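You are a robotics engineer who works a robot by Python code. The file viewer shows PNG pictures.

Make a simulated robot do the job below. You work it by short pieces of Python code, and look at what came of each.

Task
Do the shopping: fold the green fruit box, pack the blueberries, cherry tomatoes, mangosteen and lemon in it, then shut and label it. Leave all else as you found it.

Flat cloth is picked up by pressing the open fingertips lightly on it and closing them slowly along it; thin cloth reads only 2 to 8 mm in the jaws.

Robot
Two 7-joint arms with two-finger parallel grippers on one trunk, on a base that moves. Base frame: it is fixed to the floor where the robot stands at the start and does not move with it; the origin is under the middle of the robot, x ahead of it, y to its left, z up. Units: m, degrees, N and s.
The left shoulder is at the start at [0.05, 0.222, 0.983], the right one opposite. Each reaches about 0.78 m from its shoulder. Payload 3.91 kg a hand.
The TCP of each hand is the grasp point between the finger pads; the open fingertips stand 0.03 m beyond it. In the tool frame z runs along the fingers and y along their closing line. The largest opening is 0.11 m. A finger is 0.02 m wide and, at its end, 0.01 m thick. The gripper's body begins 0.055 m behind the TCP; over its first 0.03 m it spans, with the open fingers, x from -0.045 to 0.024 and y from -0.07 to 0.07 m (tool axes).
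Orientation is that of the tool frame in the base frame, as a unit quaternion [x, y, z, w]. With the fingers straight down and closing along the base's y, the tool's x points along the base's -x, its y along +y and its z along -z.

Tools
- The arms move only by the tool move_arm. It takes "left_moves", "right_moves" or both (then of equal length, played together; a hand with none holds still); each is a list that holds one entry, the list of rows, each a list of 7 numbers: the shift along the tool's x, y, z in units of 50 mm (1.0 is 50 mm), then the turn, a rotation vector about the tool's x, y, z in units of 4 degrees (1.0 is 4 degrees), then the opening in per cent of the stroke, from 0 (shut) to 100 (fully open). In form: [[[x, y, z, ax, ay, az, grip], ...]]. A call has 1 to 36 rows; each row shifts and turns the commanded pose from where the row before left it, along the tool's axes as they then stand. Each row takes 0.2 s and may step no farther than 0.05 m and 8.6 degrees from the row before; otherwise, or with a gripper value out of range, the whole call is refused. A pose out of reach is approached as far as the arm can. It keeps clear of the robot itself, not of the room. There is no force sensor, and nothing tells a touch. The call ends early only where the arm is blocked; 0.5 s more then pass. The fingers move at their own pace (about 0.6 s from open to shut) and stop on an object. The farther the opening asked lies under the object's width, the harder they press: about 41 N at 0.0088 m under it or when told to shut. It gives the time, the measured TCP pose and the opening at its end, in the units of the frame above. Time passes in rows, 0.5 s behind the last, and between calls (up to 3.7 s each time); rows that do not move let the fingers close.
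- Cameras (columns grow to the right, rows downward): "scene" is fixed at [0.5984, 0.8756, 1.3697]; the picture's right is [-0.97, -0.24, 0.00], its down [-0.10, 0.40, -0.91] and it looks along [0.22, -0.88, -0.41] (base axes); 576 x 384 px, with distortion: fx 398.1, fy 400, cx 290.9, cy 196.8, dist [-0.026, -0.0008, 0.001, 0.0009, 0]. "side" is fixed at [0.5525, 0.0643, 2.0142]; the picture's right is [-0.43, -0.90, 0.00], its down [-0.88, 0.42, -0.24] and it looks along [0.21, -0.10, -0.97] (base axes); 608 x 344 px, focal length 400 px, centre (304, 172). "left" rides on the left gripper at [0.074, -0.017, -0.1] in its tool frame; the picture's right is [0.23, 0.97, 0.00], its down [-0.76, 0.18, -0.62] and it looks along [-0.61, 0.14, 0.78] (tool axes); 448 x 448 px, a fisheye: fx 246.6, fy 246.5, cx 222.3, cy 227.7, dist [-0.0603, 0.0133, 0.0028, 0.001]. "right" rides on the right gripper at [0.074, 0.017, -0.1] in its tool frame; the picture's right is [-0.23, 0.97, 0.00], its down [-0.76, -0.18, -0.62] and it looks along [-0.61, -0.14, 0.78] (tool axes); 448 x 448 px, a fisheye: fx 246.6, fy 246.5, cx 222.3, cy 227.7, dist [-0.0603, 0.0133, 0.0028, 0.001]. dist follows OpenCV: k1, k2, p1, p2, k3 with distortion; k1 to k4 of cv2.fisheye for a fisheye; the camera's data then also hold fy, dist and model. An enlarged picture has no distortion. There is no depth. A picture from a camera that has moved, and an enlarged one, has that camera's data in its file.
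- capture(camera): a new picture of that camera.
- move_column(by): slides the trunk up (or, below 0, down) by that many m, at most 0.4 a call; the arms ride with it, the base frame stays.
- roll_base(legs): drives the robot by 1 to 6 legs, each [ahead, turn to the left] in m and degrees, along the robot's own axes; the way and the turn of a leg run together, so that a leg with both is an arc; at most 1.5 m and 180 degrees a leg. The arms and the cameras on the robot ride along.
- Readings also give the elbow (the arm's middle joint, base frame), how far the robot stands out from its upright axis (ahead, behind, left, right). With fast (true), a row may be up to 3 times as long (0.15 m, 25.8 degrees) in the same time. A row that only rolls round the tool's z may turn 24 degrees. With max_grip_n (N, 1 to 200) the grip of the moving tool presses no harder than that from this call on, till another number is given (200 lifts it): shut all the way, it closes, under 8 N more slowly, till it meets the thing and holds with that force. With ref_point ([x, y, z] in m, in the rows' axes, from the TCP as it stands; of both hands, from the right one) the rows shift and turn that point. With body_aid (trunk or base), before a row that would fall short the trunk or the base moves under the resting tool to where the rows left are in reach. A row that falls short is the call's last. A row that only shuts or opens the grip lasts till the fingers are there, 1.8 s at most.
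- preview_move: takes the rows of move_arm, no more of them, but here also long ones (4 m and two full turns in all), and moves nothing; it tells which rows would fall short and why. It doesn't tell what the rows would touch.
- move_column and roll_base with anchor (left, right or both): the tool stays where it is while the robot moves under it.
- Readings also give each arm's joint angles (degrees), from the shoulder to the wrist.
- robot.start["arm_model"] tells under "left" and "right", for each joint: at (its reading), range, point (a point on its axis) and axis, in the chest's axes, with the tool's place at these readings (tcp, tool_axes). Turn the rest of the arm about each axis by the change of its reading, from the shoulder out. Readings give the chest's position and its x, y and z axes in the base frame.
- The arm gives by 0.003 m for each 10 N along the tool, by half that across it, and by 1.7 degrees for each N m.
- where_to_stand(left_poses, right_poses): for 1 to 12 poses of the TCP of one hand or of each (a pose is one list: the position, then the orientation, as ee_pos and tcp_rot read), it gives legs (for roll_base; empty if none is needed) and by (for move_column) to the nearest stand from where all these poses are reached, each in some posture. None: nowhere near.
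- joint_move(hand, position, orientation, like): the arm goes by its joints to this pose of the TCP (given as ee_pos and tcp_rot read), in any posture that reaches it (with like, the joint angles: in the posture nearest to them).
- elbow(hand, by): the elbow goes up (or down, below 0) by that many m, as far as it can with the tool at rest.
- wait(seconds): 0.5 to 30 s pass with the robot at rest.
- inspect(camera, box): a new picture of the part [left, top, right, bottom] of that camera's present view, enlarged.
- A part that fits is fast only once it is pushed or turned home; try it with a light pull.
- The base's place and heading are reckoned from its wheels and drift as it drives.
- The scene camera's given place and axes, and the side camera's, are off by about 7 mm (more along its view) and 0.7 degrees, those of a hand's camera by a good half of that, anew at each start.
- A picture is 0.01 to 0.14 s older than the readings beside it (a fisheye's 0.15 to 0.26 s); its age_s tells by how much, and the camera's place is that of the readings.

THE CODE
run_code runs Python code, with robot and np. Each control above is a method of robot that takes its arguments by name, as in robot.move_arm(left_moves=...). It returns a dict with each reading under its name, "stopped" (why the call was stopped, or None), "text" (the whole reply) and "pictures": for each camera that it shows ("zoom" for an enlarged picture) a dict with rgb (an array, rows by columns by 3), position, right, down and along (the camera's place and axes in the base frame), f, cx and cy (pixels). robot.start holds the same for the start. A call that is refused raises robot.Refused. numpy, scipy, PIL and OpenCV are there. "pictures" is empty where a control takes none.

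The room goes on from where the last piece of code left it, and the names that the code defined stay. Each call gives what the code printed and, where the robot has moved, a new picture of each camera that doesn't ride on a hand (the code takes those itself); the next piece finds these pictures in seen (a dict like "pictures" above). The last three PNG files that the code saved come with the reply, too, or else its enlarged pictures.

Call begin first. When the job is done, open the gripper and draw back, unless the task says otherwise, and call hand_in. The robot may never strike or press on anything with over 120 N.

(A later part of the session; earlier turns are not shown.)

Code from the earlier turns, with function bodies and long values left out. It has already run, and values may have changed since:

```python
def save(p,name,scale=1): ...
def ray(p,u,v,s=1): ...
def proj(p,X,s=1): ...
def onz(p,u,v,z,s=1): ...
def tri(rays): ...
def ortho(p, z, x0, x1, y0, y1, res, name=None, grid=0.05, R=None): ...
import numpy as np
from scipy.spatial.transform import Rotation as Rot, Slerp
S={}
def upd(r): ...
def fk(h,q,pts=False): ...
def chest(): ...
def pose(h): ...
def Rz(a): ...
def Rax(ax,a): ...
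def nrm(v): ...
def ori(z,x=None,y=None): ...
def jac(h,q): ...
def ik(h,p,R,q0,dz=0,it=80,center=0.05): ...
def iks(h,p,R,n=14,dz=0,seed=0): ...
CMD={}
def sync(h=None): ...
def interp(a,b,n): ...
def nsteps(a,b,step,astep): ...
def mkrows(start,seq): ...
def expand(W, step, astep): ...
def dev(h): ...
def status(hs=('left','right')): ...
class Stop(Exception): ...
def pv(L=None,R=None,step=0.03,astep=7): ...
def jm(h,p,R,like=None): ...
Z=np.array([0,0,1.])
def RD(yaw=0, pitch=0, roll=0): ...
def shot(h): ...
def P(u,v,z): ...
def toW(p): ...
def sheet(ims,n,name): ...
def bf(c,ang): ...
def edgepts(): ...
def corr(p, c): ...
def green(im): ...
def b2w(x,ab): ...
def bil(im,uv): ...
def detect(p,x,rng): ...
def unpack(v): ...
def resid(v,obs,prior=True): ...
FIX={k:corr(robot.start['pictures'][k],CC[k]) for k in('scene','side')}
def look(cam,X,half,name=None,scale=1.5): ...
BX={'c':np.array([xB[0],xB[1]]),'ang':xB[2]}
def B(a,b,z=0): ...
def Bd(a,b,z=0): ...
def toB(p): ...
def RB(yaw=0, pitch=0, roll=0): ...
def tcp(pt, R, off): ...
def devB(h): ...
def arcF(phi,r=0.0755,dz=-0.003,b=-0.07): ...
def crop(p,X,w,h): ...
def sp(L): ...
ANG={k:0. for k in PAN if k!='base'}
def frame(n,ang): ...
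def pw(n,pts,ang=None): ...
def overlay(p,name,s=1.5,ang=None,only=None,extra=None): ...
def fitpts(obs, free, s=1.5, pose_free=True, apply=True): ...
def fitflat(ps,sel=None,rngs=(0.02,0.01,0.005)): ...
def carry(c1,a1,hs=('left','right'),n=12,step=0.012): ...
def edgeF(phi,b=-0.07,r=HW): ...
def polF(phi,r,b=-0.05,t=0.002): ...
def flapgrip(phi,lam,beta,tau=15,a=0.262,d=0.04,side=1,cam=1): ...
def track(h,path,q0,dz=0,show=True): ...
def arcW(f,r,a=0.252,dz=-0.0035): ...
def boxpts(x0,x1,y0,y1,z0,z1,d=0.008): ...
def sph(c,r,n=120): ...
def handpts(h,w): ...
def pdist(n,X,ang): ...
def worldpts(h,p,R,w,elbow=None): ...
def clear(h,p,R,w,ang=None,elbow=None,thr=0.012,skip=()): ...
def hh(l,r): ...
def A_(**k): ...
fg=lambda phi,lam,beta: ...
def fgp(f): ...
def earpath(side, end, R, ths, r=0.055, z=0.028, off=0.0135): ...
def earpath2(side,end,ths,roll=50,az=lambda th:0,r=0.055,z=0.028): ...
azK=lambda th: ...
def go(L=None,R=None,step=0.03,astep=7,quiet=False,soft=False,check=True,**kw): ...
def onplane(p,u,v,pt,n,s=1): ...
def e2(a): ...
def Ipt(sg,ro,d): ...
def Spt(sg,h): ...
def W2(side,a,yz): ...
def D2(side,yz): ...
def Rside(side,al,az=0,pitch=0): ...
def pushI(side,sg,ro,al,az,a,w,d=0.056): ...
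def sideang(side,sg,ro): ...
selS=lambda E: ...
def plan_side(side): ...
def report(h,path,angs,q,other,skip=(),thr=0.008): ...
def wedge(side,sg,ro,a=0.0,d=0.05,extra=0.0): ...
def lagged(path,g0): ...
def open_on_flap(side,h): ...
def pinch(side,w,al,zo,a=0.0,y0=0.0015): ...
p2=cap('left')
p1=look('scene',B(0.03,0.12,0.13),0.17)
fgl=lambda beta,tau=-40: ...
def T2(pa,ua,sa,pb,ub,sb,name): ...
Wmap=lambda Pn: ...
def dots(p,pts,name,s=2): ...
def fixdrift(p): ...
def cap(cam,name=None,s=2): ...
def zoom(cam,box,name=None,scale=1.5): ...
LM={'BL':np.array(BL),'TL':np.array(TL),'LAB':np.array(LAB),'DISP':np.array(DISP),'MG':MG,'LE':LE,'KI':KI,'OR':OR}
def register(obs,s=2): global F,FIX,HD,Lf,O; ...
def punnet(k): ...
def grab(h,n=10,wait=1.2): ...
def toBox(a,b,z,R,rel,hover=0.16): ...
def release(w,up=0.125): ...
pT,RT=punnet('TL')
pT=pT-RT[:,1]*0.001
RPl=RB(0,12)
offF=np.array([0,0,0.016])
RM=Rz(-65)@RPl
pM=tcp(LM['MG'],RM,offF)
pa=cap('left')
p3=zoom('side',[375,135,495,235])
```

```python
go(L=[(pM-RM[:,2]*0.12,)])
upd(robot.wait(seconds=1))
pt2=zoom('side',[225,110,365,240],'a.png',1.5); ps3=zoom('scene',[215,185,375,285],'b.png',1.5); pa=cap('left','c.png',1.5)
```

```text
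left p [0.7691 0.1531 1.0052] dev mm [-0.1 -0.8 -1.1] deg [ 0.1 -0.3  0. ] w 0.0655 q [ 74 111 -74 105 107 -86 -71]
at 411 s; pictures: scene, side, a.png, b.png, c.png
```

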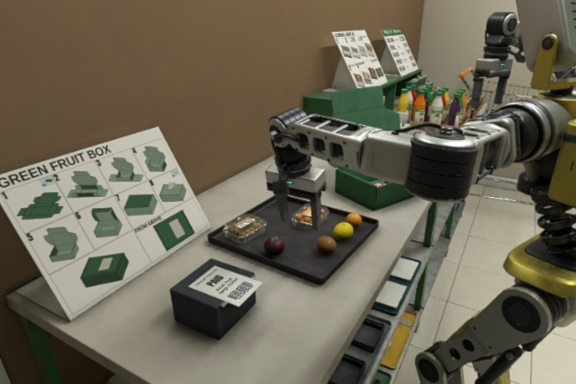

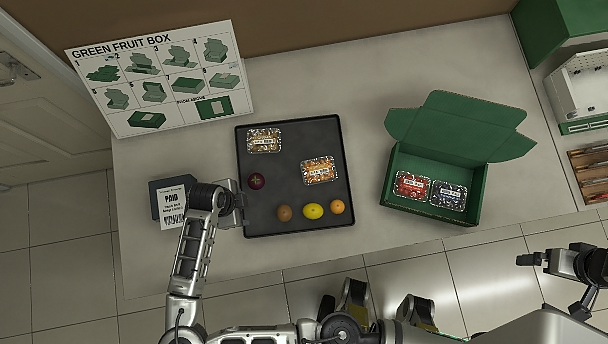

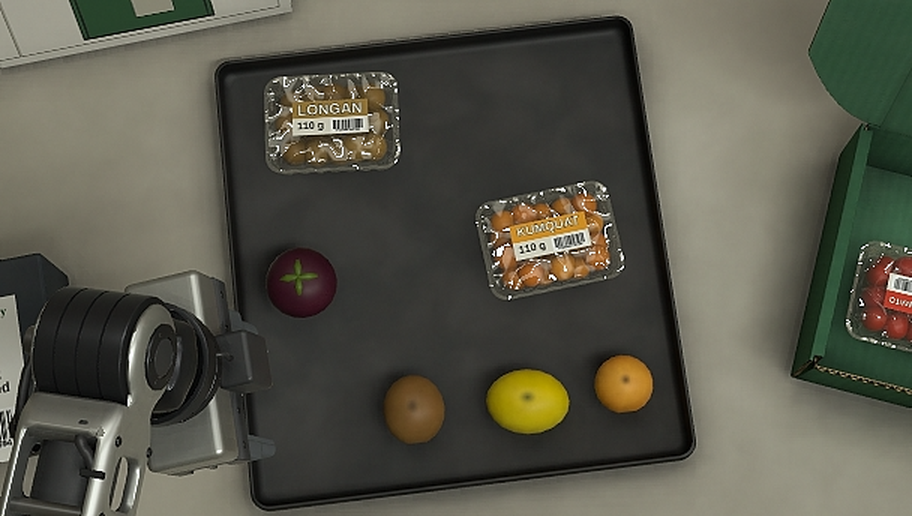

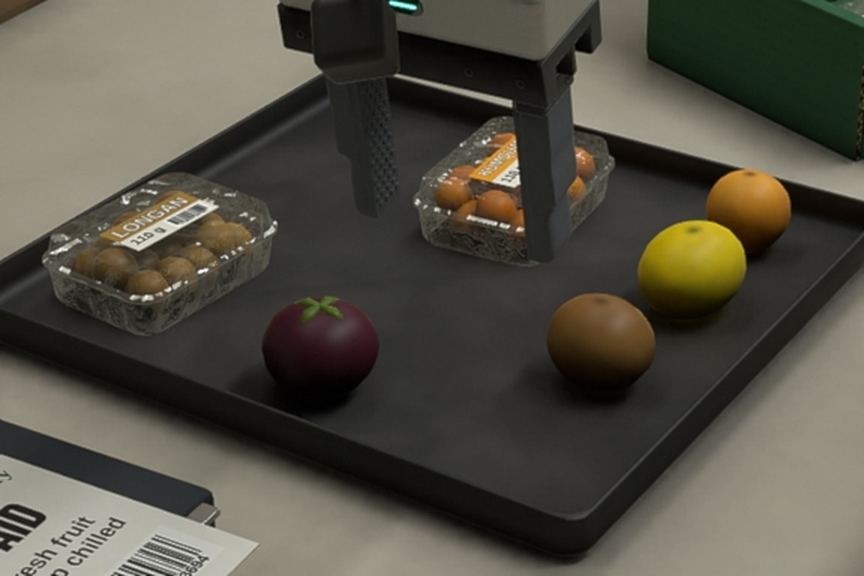

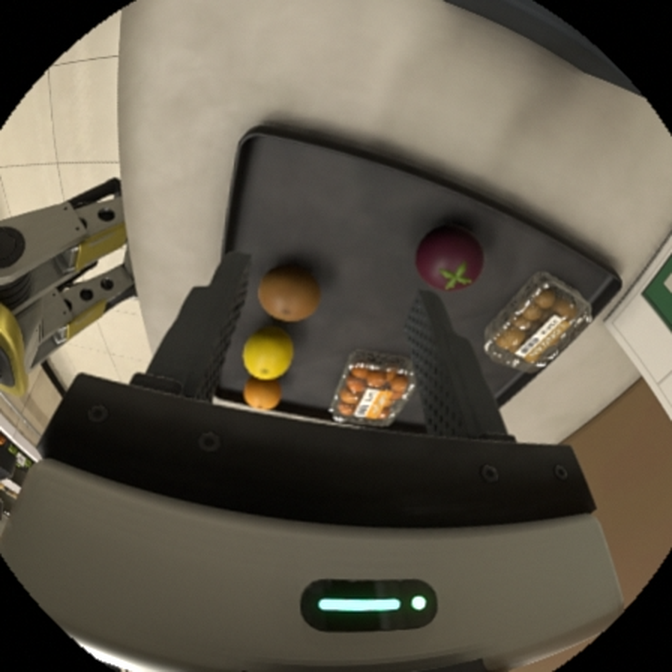

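```python
LM['MG']=T2(pt2,(301,283),1.5,ps3,(320,348),1.5,'mangosteen'); LM['LE']=T2(pt2,(527,401),1.5,ps3,(692,270),1.5,'lemon')
pM=tcp(LM['MG'],RM,offF)
go(L=[(pM-RM[:,2]*0.10,RM,62),(pM-RM[:,2]*0.055,)])
pa=cap('left'); dots(pa,[LM['MG'],LM['KI'],LM['LE']],'a.png',1.5)
```

```text
mangosteen [0.5628 0.6161 0.8735] 0.0002
lemon [0.4478 0.4697 0.8737] 0.0002
left p [0.848  0.0999 0.9401] dev mm [-1.6 -2.3 -2.8] deg [ 0.2  0.3 -0. ] w 0.0684 q [ 67  92 -74  86 103 -79 -72]
at 413 s; pictures: scene, side, a.png
```

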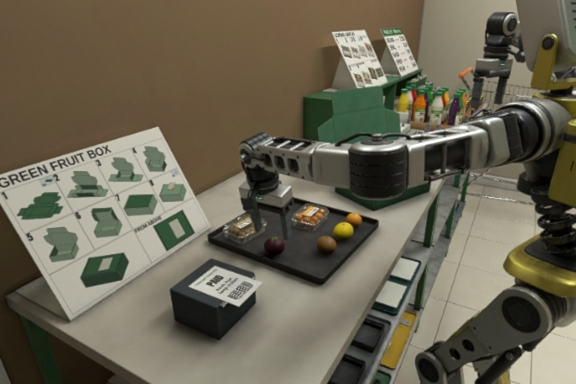

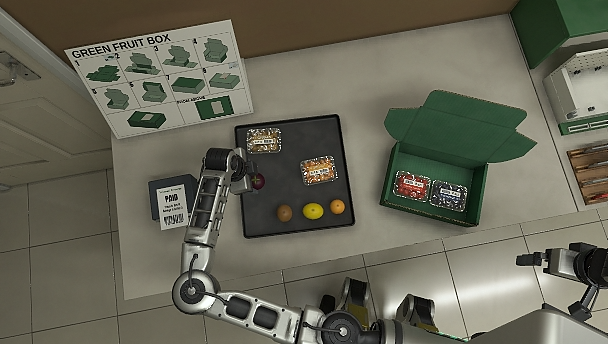

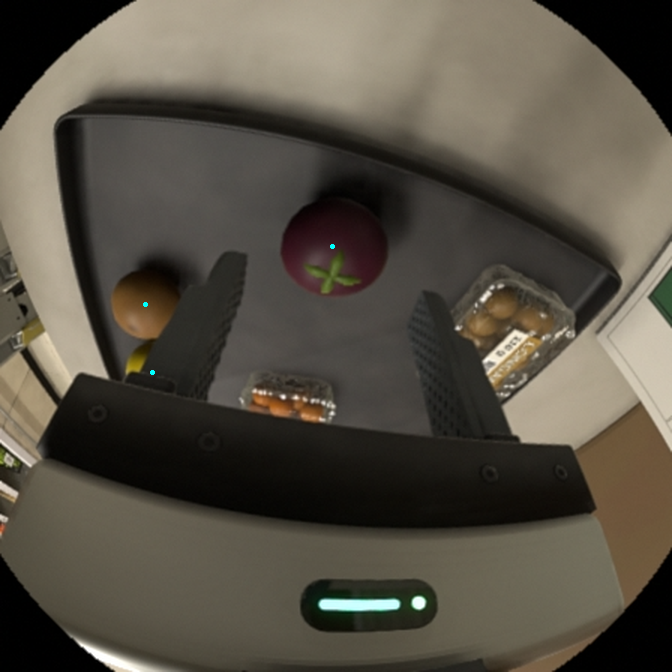

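```python
def trim(h,k=0.6):
    p,R=pose(h); CMD[h]=(CMD[h][0]+k*(p-CMD[h][0]),Rot.from_rotvec(0.5*Rot.from_matrix(R@CMD[h][1].T).as_rotvec()).as_matrix()@CMD[h][1])
trim('left')
go(L=[(pM,RM)],step=0.012)
grab('left',8)
assert 0.04<S['left_gripper_width']<0.056
go(L=[(pM+Z*0.03,)],step=0.01,quiet=True); go(L=[(pM+Z*0.125,)],step=0.025)
def toBoxF(a,b,zc,rel):
    pe=tcp(B(a,b,zc),RPl,offF); hv=pe-RPl[:,2]*0.13
    way=[(B(-0.02,0.26,0.16),RPl),(B(0.0,b,0.165),RPl),(hv,RPl)]
    bad=[clear('left',p,R_,S['left_gripper_width'],thr=0.008) for p,R_,g in expand({'left':way},0.03,7)['left']]
    assert not any(bad),bad
    go(L=way,quiet=True); trim('left'); print(clear('left',pe,RPl,rel,thr=0.01)); return pe
pe=toBoxF(0.053,-0.04,0.0205,0.062)
go(L=[(pe+Z*0.05+Bd(-0.004,0),RPl)],step=0.02)
dots(cap('left'),[B(0.053,-0.04,0.0705)],'a.png',1.5)
```

```text
left p [0.8469 0.092  0.8883] dev mm [ 0.4  0.8 -0.8] deg [-0.3 -0.2 -0.1] w 0.0684 q [ 62  89 -78  85 103 -70 -73]
width 0.051 [ 0.4  0.8 -1.2]
left p [0.8462 0.0914 1.0132] dev mm [-0.3  0.2 -0.9] deg [-0.2 -0.3 -0. ] w 0.051 q [ 71  91 -64  87 101 -92 -68]
['fing-table 8', 'fing-base 5']
left p [ 0.618  -0.4219  0.9408] dev mm [ 0.7 -1.1  1.6] deg [-0.1 -0.2  0. ] w 0.051 q [ 79   6 -81  70  66 -88  63]
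at 426 s; pictures: scene, side, a.png
```

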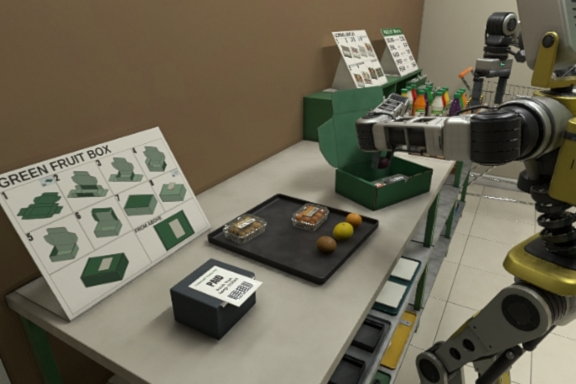

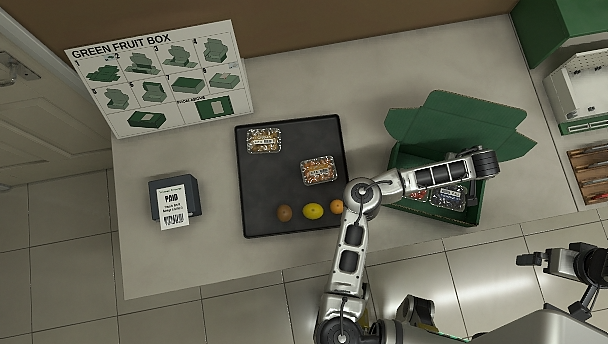

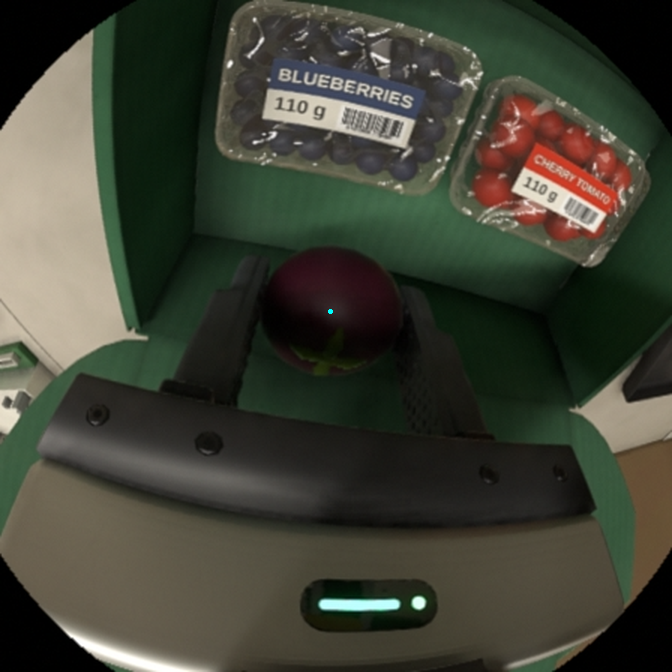

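```python
go(L=[(pe+Z*0.01,)],step=0.012,quiet=True); go(L=[(pe-Z*0.0005,)],step=0.004)
release(0.064,0.13)
RLm=Rz(-65-8)@RPl; pL=tcp(LM['LE'],RLm,offF)
go(L=[(B(0.0,-0.04,0.17),),(B(-0.03,0.26,0.16),None,54),(pL-RLm[:,2]*0.11,RLm),(pL-RLm[:,2]*0.06,)])
pa=cap('left'); dots(pa,[LM['OR'],LM['KI'],LM['LE']],'a.png',1.5)
p3=zoom('side',[375,135,495,235]); ortho(p3,0.878,-0.1,0.1,-0.14,0.14,0.0004,'b.png',0.02,R=bf(BX['c'],BX['ang']));
```

```text
left p [ 0.6201 -0.4231  0.8915] dev mm [-0.2  0.3  2.8] deg [-0.1 -0.2  0. ] w 0.051 q [ 74   5 -83  67  63 -83  62]
w 0.0636
left p [ 0.7004 -0.0057  0.9463] dev mm [-1.   1.5 -1.8] deg [-0.2 -0.1 -0. ] w 0.06 q [ 62  94 -70 124  95 -73 -44]
at 437 s; pictures: scene, side, a.png, b.png
```

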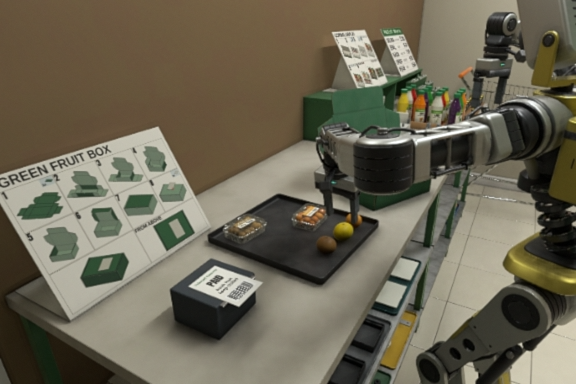

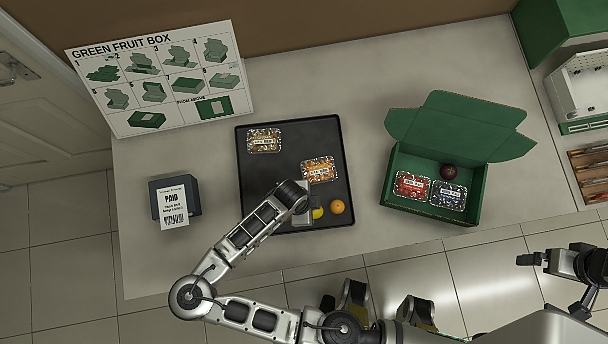

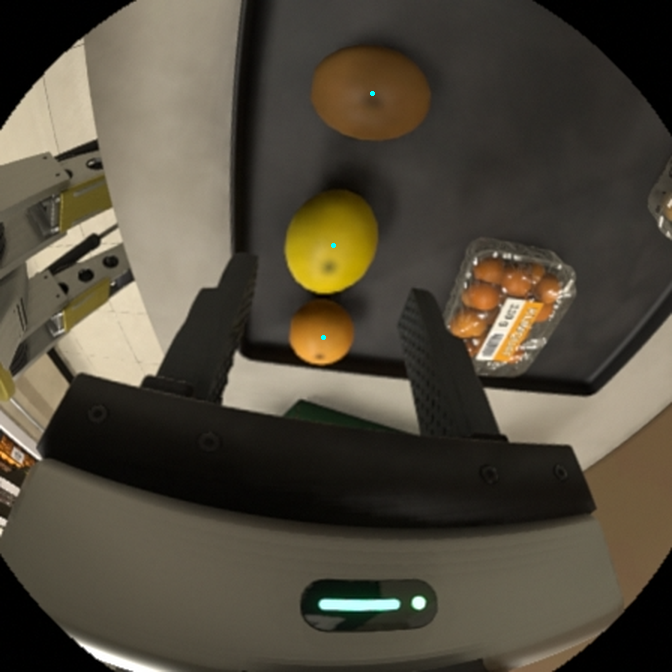

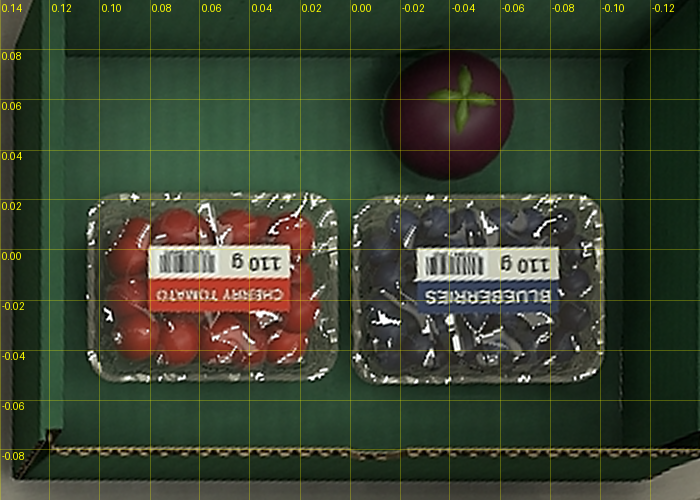

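```python
trim('left')
go(L=[(pL+Z*0.001,RLm)],step=0.012)
grab('left',8)
assert 0.038<S['left_gripper_width']<0.052
go(L=[(pL+Z*0.03,)],step=0.01,quiet=True); go(L=[(pL+Z*0.125,)],step=0.025)
pe=toBoxF(0.052,0.044,0.0225,0.058)
go(L=[(pe+Z*0.05+Bd(-0.002,0),RPl)],step=0.02)
dots(cap('left'),[B(0.050,0.044,0.0725)],'a.png',1.5)
go(L=[(pe+Z*0.012,)],step=0.01); go(L=[(pe+Z*0.001,)],step=0.004)
cap('left','b.png',1.5);
```

```text
left p [ 0.6967 -0.019   0.8902] dev mm [ 0.3 -0.4 -0.2] deg [-0.2 -0.1 -0. ] w 0.06 q [ 56  89 -75 122  88 -65 -41]
width 0.044 [ 0.5 -0.7  0.1]
left p [ 0.6974 -0.0191  1.016 ] dev mm [ 1.  -0.5  1.6] deg [0.1 0.  0.1] w 0.044 q [ 67  91 -60 124 102 -87 -39]
['fing-table 10', 'fing-base 7']
left p [ 0.6741 -0.3559  0.9406] dev mm [ 1.2  1.9 -0.6] deg [ 0.  -0.1 -0.1] w 0.044 q [ 76  21 -77  82  66 -90  59]
left p [ 0.6747 -0.3567  0.9022] dev mm [ 0.3  2.4 -1. ] deg [ 0.  -0.1 -0.1] w 0.044 q [ 72  20 -78  81  63 -86  58]
left p [ 0.6734 -0.3573  0.8908] dev mm [-1.   1.8 -1.4] deg [ 0.  -0.  -0.1] w 0.044 q [ 71  20 -79  80  62 -85  58]
at 452 s; pictures: scene, side, a.png, b.png
```

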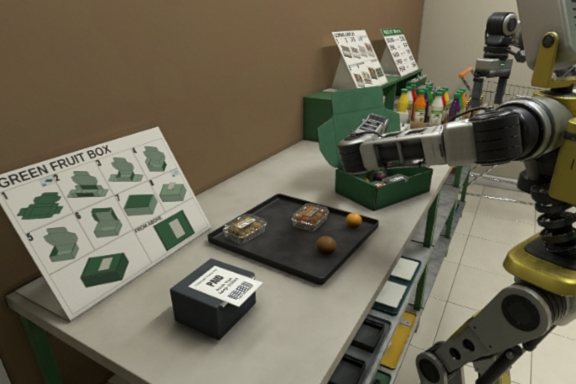

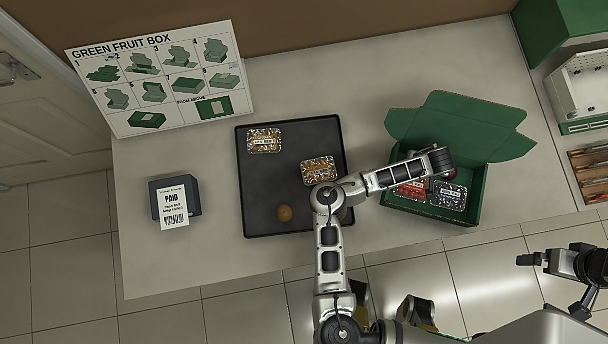

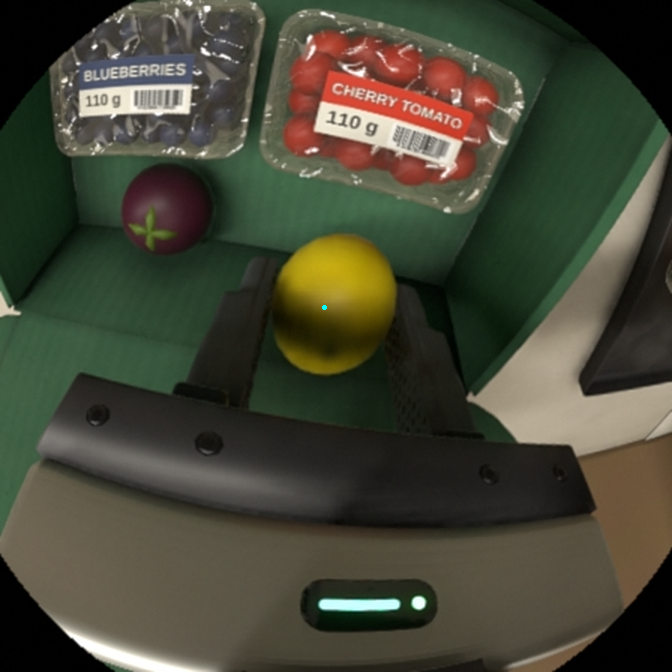

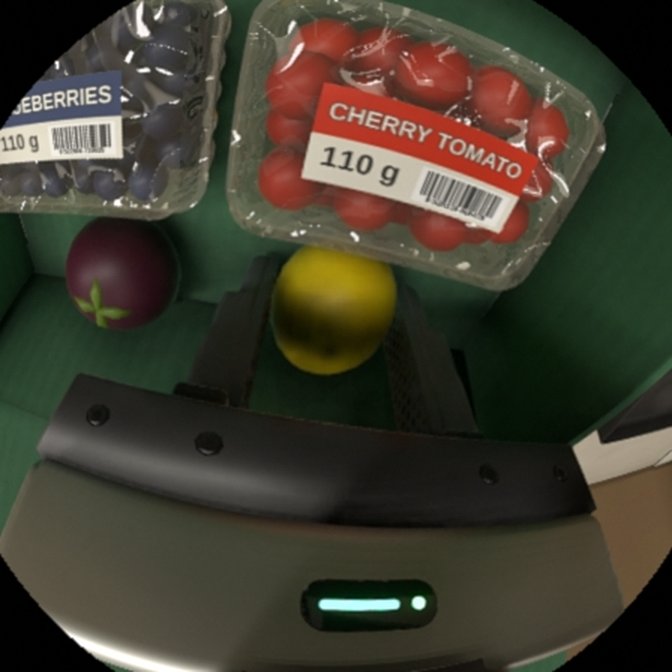

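```python
go(L=[(CMD['left'][0]-Z*0.0015,)]); release(0.058,0.13)
go(L=[(B(-0.02,0.06,0.18),),(B(-0.12,0.24,0.26),RB(0,0,-10),30)],quiet=True)
p3=zoom('side',[350,85,545,235]); overlay(p3,'a.png')
pk=zoom('side',[310,235,470,344],'b.png',1.2)
c,Rc=chest(); print('box from chest',Rc.T@(B(0,0)-c),BX['ang']-S['robot x, y, heading'][2])
for uv in((352,280),(411,296)): print('knee',[np.round(toW(onz(FIX['side'],*uv,z)),3) for z in(0.4,0.5)])
```

```text
left p [ 0.6734 -0.3573  0.8908] dev mm [-1.   1.8  0.1] deg [ 0.  -0.1 -0.2] w 0.044 q [ 71  20 -79  80  62 -85  58]
w 0.0584
box from chest [ 0.4838  0.0277 -0.314 ] -0.18117237938570696
knee [array([0.221, 0.347, 0.4  ]), array([0.226, 0.358, 0.5  ])]
knee [array([0.123, 0.136, 0.4  ]), array([0.133, 0.161, 0.5  ])]
at 459 s; pictures: scene, side, a.png, b.png
```

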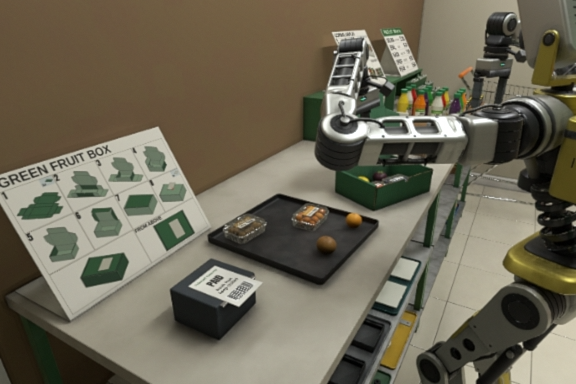

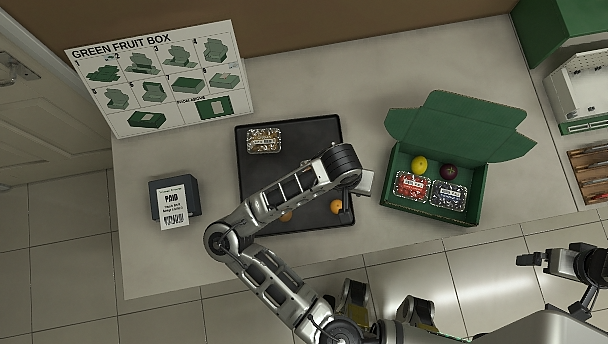

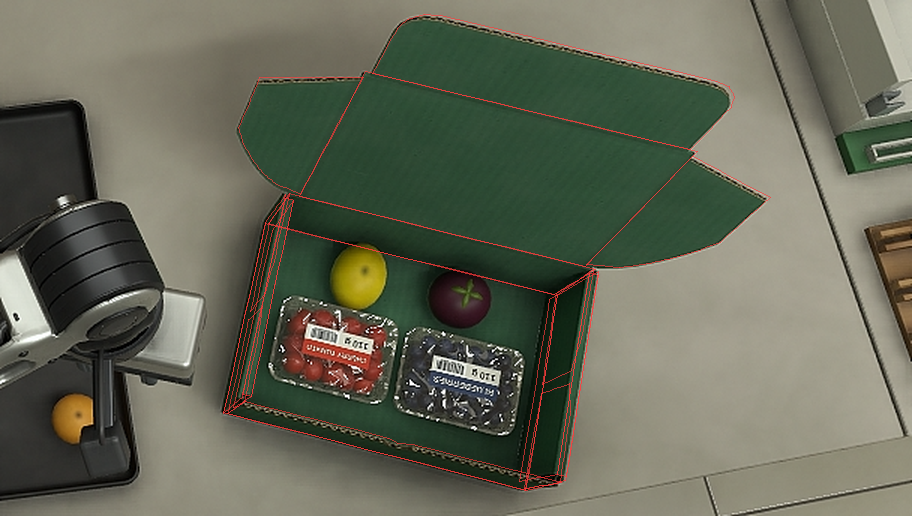

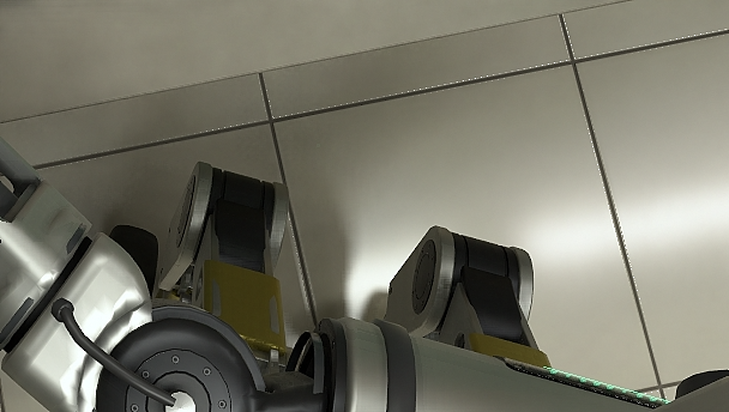

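```python
def fpose(side,theta,beta,tau,a=0.292,d=0.043,cam=-1):
    return flapgrip(ANG['K'],180-theta-ANG['K'],beta,tau=tau,a=a,d=d,side=side,cam=cam)
th0=180-ANG['K']-ANG['lid']; print(th0)
seqL=[(th0,0),(98,30),(92,60),(85,92),(70,92),(55,92),(42,92)]
csave=BX['c'].copy(); BX['c']=csave-Bd(0.045,0)[:2]
for tau in(-60,):
  for h,sd in(('left',1),('right',-1)):
    q=[75,50,-60,80,120,-90,-40]
    for th,be in seqL:
        p,R=fpose(sd,th,be,tau); q,e,m,Pj=ik(h,p,R,q,dz=0.04,center=0.03); ang=A_(lid=180-th-ANG['K'],WL=be,WR=be)
        print(h,tau,round(th),be,np.round(toB(p),3),np.round(q).astype(int),'ERR %.3f'%e if e>0.001 else '',clear(h,p,R,0.003,ang,Pj[3],thr=0.015,skip=[('fing','WL'),('fing','WR')]))
print(hh((*fpose(1,42,92,-60),0.02),(*fpose(-1,42,92,-60),0.02)))
BX['c']=csave
```

```text
103.73548628959028
left -60 104 0 [0.12  0.16  0.201] [  81   28  -65   49  103 -101  -63]  []
left -60 98 30 [0.086 0.155 0.207] [ 76  46 -65  87  94 -82 -19]  []
left -60 92 60 [0.057 0.14  0.207] [ 77  51 -70 110  73 -77  28]  []
left -60 85 92 [0.035 0.117 0.201] [ 80  44 -78 121  52 -90  76]  []
left -60 70 92 [0.005 0.117 0.183] [ 69  47 -80 134  26 -92  85]  []
left -60 55 92 [-0.02   0.117  0.158] [ 47  47 -77 139  -9 -92  83]  []
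left -60 42 92 [-0.035  0.117  0.131] [ 23  45 -69 135 -40 -81  82]  []
right -60 104 0 [ 0.12  -0.16   0.201] [ 81  23 -65  49 103 -98 -58]  []
right -60 98 30 [ 0.086 -0.155  0.207] [ 77  39 -67  87  92 -81 -13]  []
right -60 92 60 [ 0.057 -0.14   0.207] [ 80  42 -73 108  71 -78  35]  []
right -60 85 92 [ 0.035 -0.117  0.201] [ 83  33 -82 116  52 -92  82]  []
right -60 70 92 [ 0.005 -0.117  0.183] [ 75  35 -86 129  27 -96  91]  []
right -60 55 92 [-0.02  -0.117  0.158] [ 53  34 -84 134  -8 -99  85]  []
right -60 42 92 [-0.035 -0.117  0.131] [ 27  33 -75 130 -41 -87  78]  []
(0.106, 'body', 'body')
at 459 s; pictures: none, as the robot has not moved
```

```python
r=upd(robot.move_column(by=0.04)); r=upd(robot.roll_base(legs=[[0.045,0]])); print(r['stopped'],S['robot x, y, heading']); sync()
c,Rc=chest(); print('box from chest',Rc.T@(B(0,0)-c))
pl_,Rl_=fpose(1,th0,2,-60); pr_,Rr_=fpose(-1,th0,0,-60)
go(L=[(B(0.0,0.27,0.29),None,30),(pl_-0.085*Rl_[:,2]+Bd(-0.0,0.01),Rl_,30)],R=[(B(-0.03,-0.26,0.30),None,30),(pr_-0.085*Rr_[:,2]+Bd(0,-0.01),Rr_,30)])
p1=cap('left');p2=cap('right');overlay(p1,'a.png');overlay(p2,'b.png');
```

```text
stopped in leg 1: the robot was blocked (the scanner: something stands in the base's way); the commanded pose is now the measured one [0.2372, -0.0697, -41.4]
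box from chest [ 0.4662  0.0278 -0.3482]
PV left hand would fall short: row 20 (row 20: joint 4 at its end (1 is at the shoulder); short by 0.012 m and 6.0 degrees; no clear posture reaches the last pose from here; it does with the base 0.1 m ahead and 0.0 to the left; it does with the tool turned by [6.0, -29.0, 5.0] degrees about the base axes; with body_aid the robot looks for a place from which the rows are in reach)
right hand would fall short: row 20 (row 20: the arm is stretched; short by 0.012 m and 6.0 degrees; no clear posture reaches the last pose from here; it does with the base 0.1 m ahead and 0.0 to the left; it does with the tool turned by [-20.0, -17.0, -15.0] degrees about the base axes; with body_aid the robot looks for a place from which the rows are in reach)
Traceback (most recent call last):
  File "code88", line 4, in <module>
    go(L=[(B(0.0,0.27,0.29),None,30),(pl_-0.085*Rl_[:,2]+Bd(-0.0,0.01),Rl_,30)],R=[(B(-0.03,-0.26,0.30),None,30),(pr_-0.085*Rr_[:,2]+Bd(0,-0.01),Rr_,30)])
    ~~^^^^^^^^^^^^^^^^^^^^^^^^^^^^^^^^^^^^^^^^^^^^^^^^^^^^^^^^^^^^^^^^^^^^^^^^^^^^^^^^^^^^^^^^^^^^^^^^^^^^^^^^^^^^^^^^^^^^^^^^^^^^^^^^^^^^^^^^^^^^^^^^^^^^
Stop: preview
at 462 s; pictures: scene, side
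```

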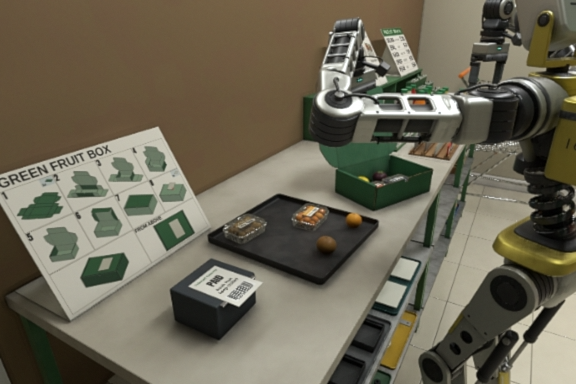

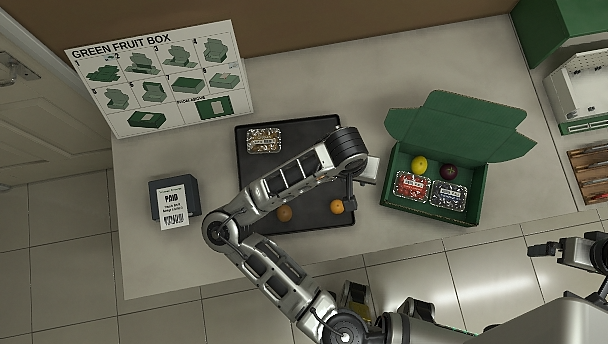

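```python
preL=pl_+Bd(0,0.065); preR=pr_+Bd(0,-0.065)
Lp=[(B(0.0,0.28,0.24),None,30),(preL+Bd(-0.03,0.02),Rl_,30),(preL,)]; Rp=[(B(-0.03,-0.28,0.26),None,30),(preR+Bd(-0.03,-0.02),Rr_,30),(preR,)]
sq=expand({'left':Lp,'right':Rp},0.03,7)
print([c for c in [clear(h,p,R,g*0.0011,thr=0.008) for h in sq for p,R,g in sq[h]] if c])
go(L=Lp,R=Rp)
p1=cap('left');p2=cap('right');overlay(p1,'a.png');overlay(p2,'b.png');
```

```text
[]
left p [ 0.8451 -0.268   1.0564] dev mm [-1.  -0.5  1.6] deg [ 0.1 -0.1  0.1] w 0.0331 q [  86   22  -62   23   95 -107  -80]
right p [ 0.551  -0.6114  1.056 ] dev mm [-1.6 -1.5  1.6] deg [0.1 0.1 0.1] w 0.0326 q [  89   17  -78   21  110 -103  -79]
at 467 s; pictures: scene, side, a.png, b.png
```

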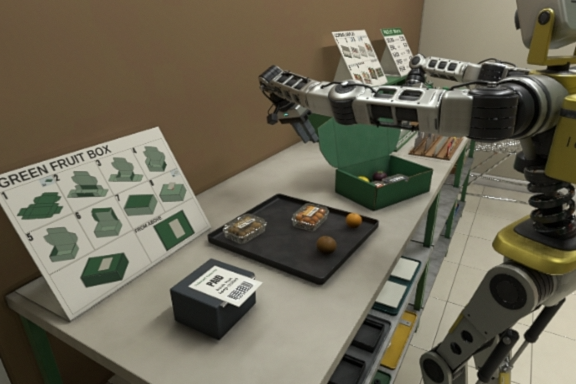

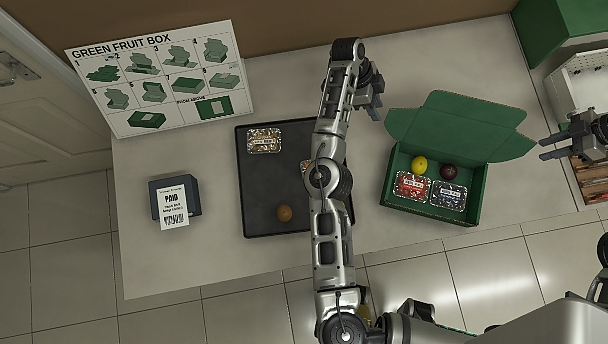

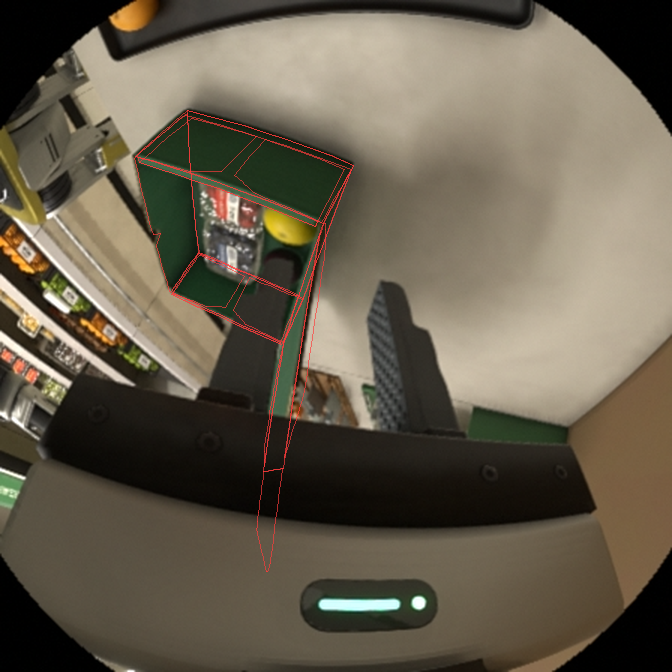

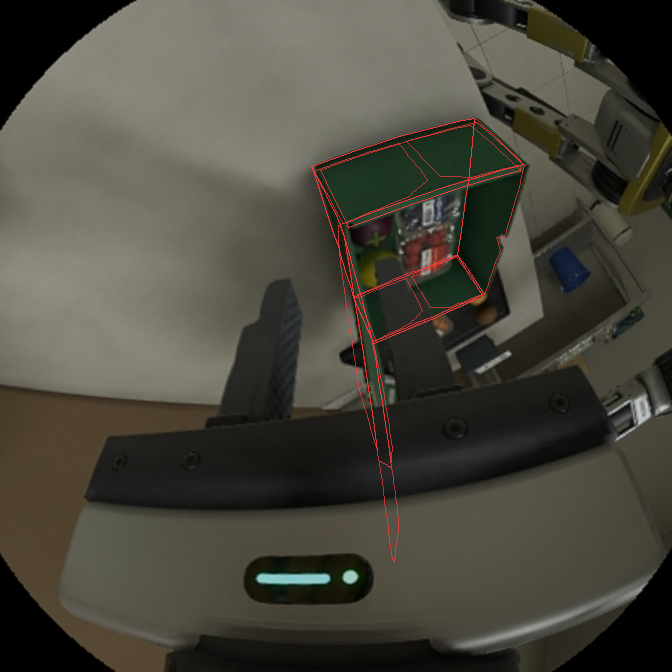

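```python
trim('left');trim('right')
go(L=[(pl_+Bd(-0.002,0),Rl_)],R=[(pr_+Bd(-0.002,0),Rr_)],step=0.015)
go(L=[(None,None,0)],R=[(None,None,0)],max_grip_n=22,quiet=True); upd(robot.wait(seconds=1)); status()
ts=np.linspace(0,1,17)[1:]
tb=[(th0+(85-th0)*t,92*t) for t in ts]
go(L=[fpose(1,th,max(be,2),-60) for th,be in tb],R=[fpose(-1,th,be,-60) for th,be in tb]); print(devB('left'),devB('right'))
ANG.update(lid=180-85-ANG['K'],WL=92,WR=92)
p1=cap('left');p2=cap('right');overlay(p1,'a.png');overlay(p2,'b.png');
```

```text
left p [ 0.8027 -0.3163  1.0556] dev mm [ 0.6 -0.9  0.8] deg [ 0.  -0.1  0.3] w 0.0331 q [  82   21  -59   35   95 -104  -68]
right p [ 0.5934 -0.5597  1.0537] dev mm [-0.1 -0.3 -0.7] deg [0.1 0.1 0. ] w 0.0326 q [ 87  15 -76  30 109 -99 -69]
left p [ 0.8028 -0.3161  1.0556] dev mm [ 0.7 -0.7  0.8] deg [ 0.  -0.1  0.3] w 0.0022 q [  82   21  -59   35   95 -104  -67]
right p [ 0.5932 -0.5587  1.0552] dev mm [-0.3  0.7  0.8] deg [-0.2  0.2 -0.2] w 0.0025 q [ 87  15 -75  31 109 -98 -68]
left p [ 0.7103 -0.2951  1.0531] dev mm [-1.5 -0.8 -1.1] deg [-0.4 -0.3 -0.2] w 0.0025 q [ 75  40 -71 115  50 -91  69]
right p [ 0.5579 -0.4723  1.0537] dev mm [-0.4 -0.1 -0.5] deg [-0.  -0.5  0.8] w 0.0026 q [ 95  33 -94 111  58 -81  82]
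[-0.6 -1.6 -1.1] [-0.2 -0.3 -0.5]
at 475 s; pictures: scene, side, a.png, b.png
```

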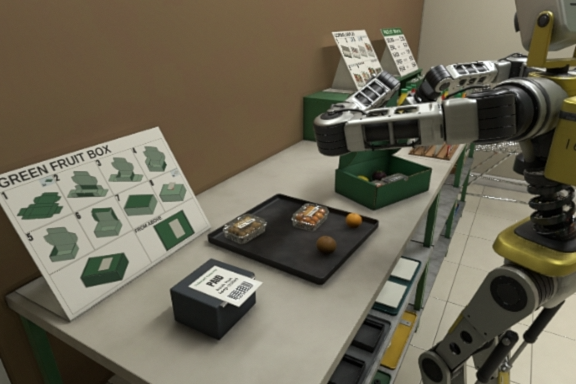

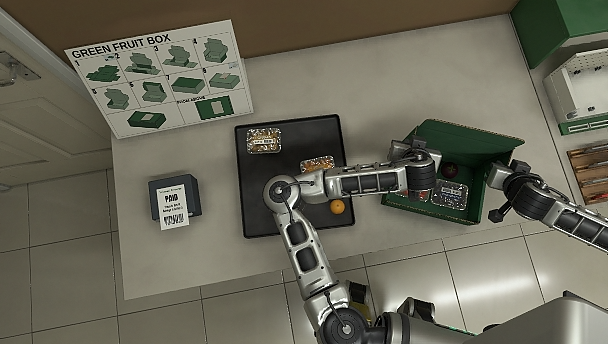

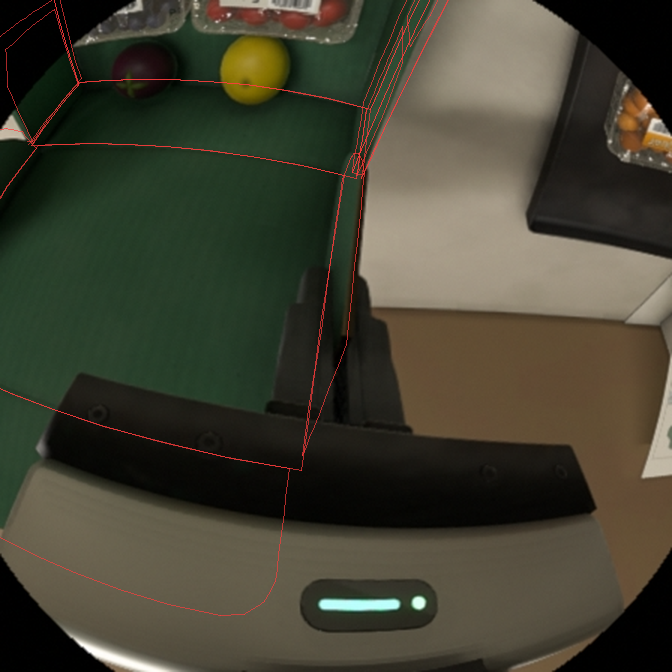

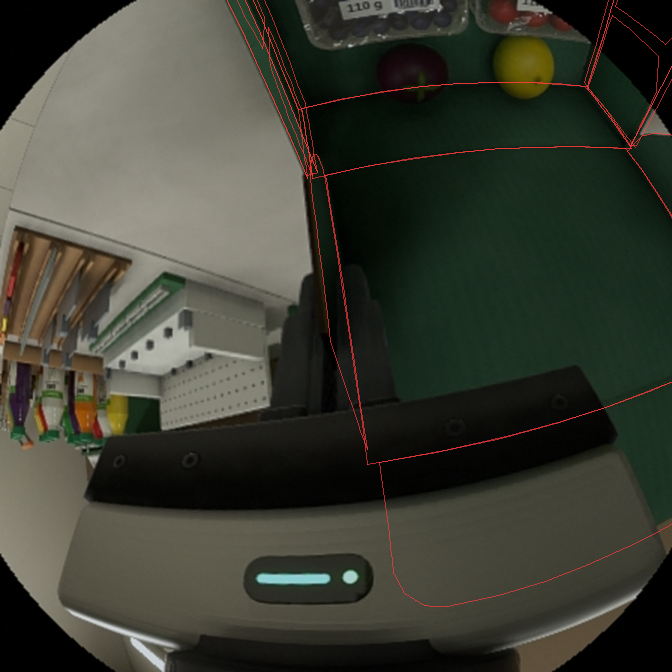

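```python
tb=[(83,96)]+[(th,96) for th in np.arange(79,54,-4)]
go(L=[fpose(1,th,be,-60) for th,be in tb],R=[fpose(-1,th,be,-60) for th,be in tb]); print(devB('left'),devB('right'))
ANG.update(lid=180-tb[-1][0]-ANG['K'],WL=95,WR=95)
p1=cap('left');p2=cap('right');save(p1,'a.png',1.5);save(p2,'b.png',1.5);overlay(look('scene',B(0.03,0.1,0.08),0.11),'c.png');
```

```text
left p [ 0.667  -0.2621  1.0108] dev mm [-1.8 -1.  -0. ] deg [ 0.1 -0.2 -0.4] w 0.0025 q [ 61  44 -87 134  -2 -92  93]
right p [ 0.5203 -0.4334  1.0099] dev mm [ 1.1  1.1 -0.9] deg [-0.  -0.2  0.5] w 0.0026 q [  86   30 -112  129   10  -96  115]
[-0.7 -1.9 -0. ] [ 0.1  1.6 -0.9]
at 477 s; pictures: scene, side, a.png, b.png, c.png
```

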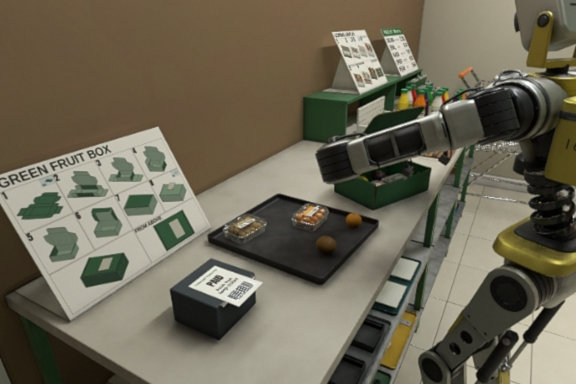

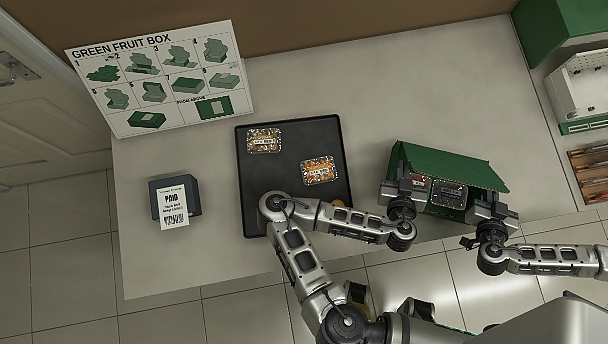

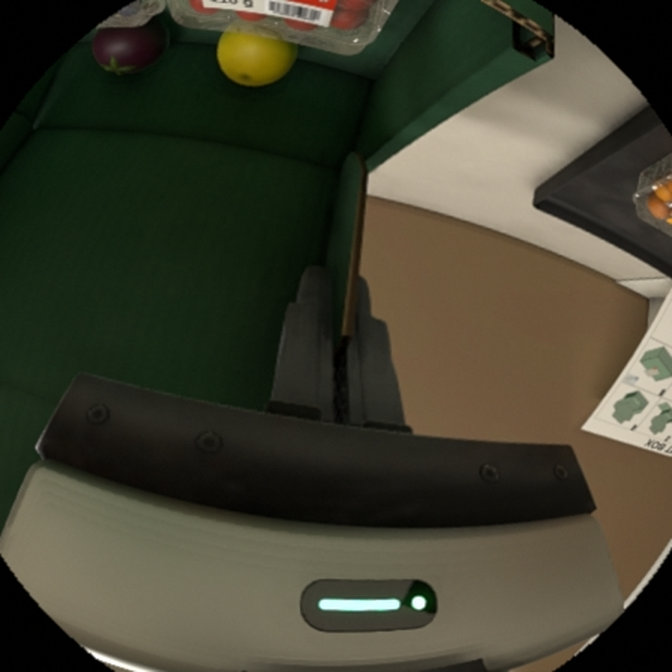

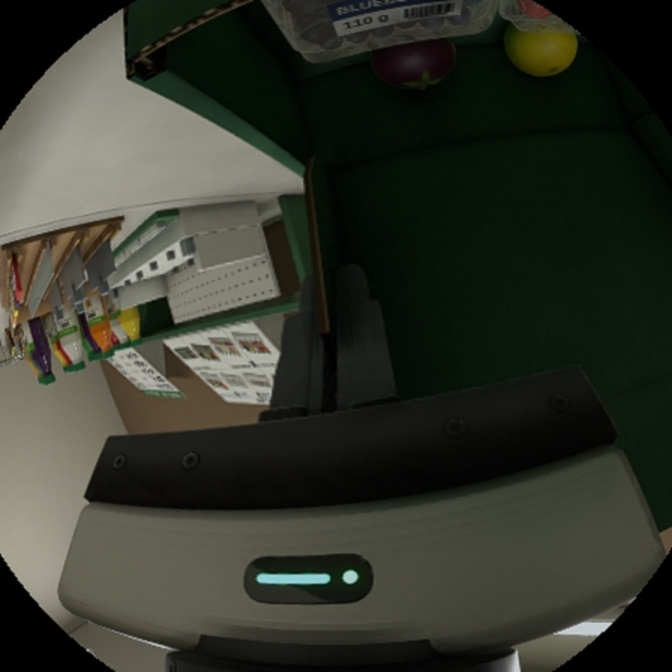

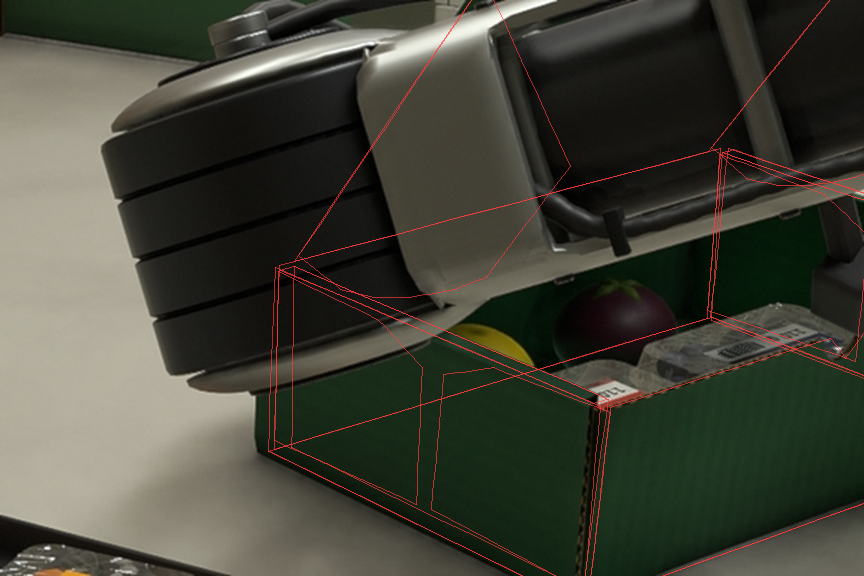

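```python
print(toW(S['left_elbow']),toW(S['right_elbow']))
tb=[(th,95) for th in np.arange(52,37,-3.5)]
for th,be in tb[-1:]:
    for h,sd in(('left',1),('right',-1)): print(clear(h,*fpose(sd,th,be,-60),0.003,A_(lid=180-th-ANG['K']),thr=0.02,skip=[('fing','WL'),('fing','WR')]))
go(L=[fpose(1,th,be,-60) for th,be in tb],R=[fpose(-1,th,be,-60) for th,be in tb]); print(devB('left'),devB('right'),toW(S['left_elbow']))
ANG.update(lid=180-tb[-1][0]-ANG['K'],WL=94,WR=94)
p1=cap('left');p2=cap('right');save(p1,'a.png',1.5);save(p2,'b.png',1.5);p3=zoom('side',[365,125,535,250]); overlay(p3,'c.png');
```

```text
[0.4255 0.5652 1.0923] [ 0.1604 -0.1597  1.1771]
['fing-lid 18']
['fing-lid 18']
left p [ 0.6529 -0.25    0.9765] dev mm [-2.3 -1.6  0.8] deg [-0.1 -0.1 -0.1] w 0.0025 q [ 52  44 -99 129 -35 -92 103]
right p [ 0.5048 -0.4224  0.9748] dev mm [ 0.2  0.5 -0.9] deg [-0.3  0.1  0.7] w 0.0026 q [  76   25 -123  124  -18 -107  120]
[-0.7 -2.7  0.8] [-0.2  0.5 -0.9] [0.4082 0.5728 1.0588]
at 479 s; pictures: scene, side, a.png, b.png, c.png
```

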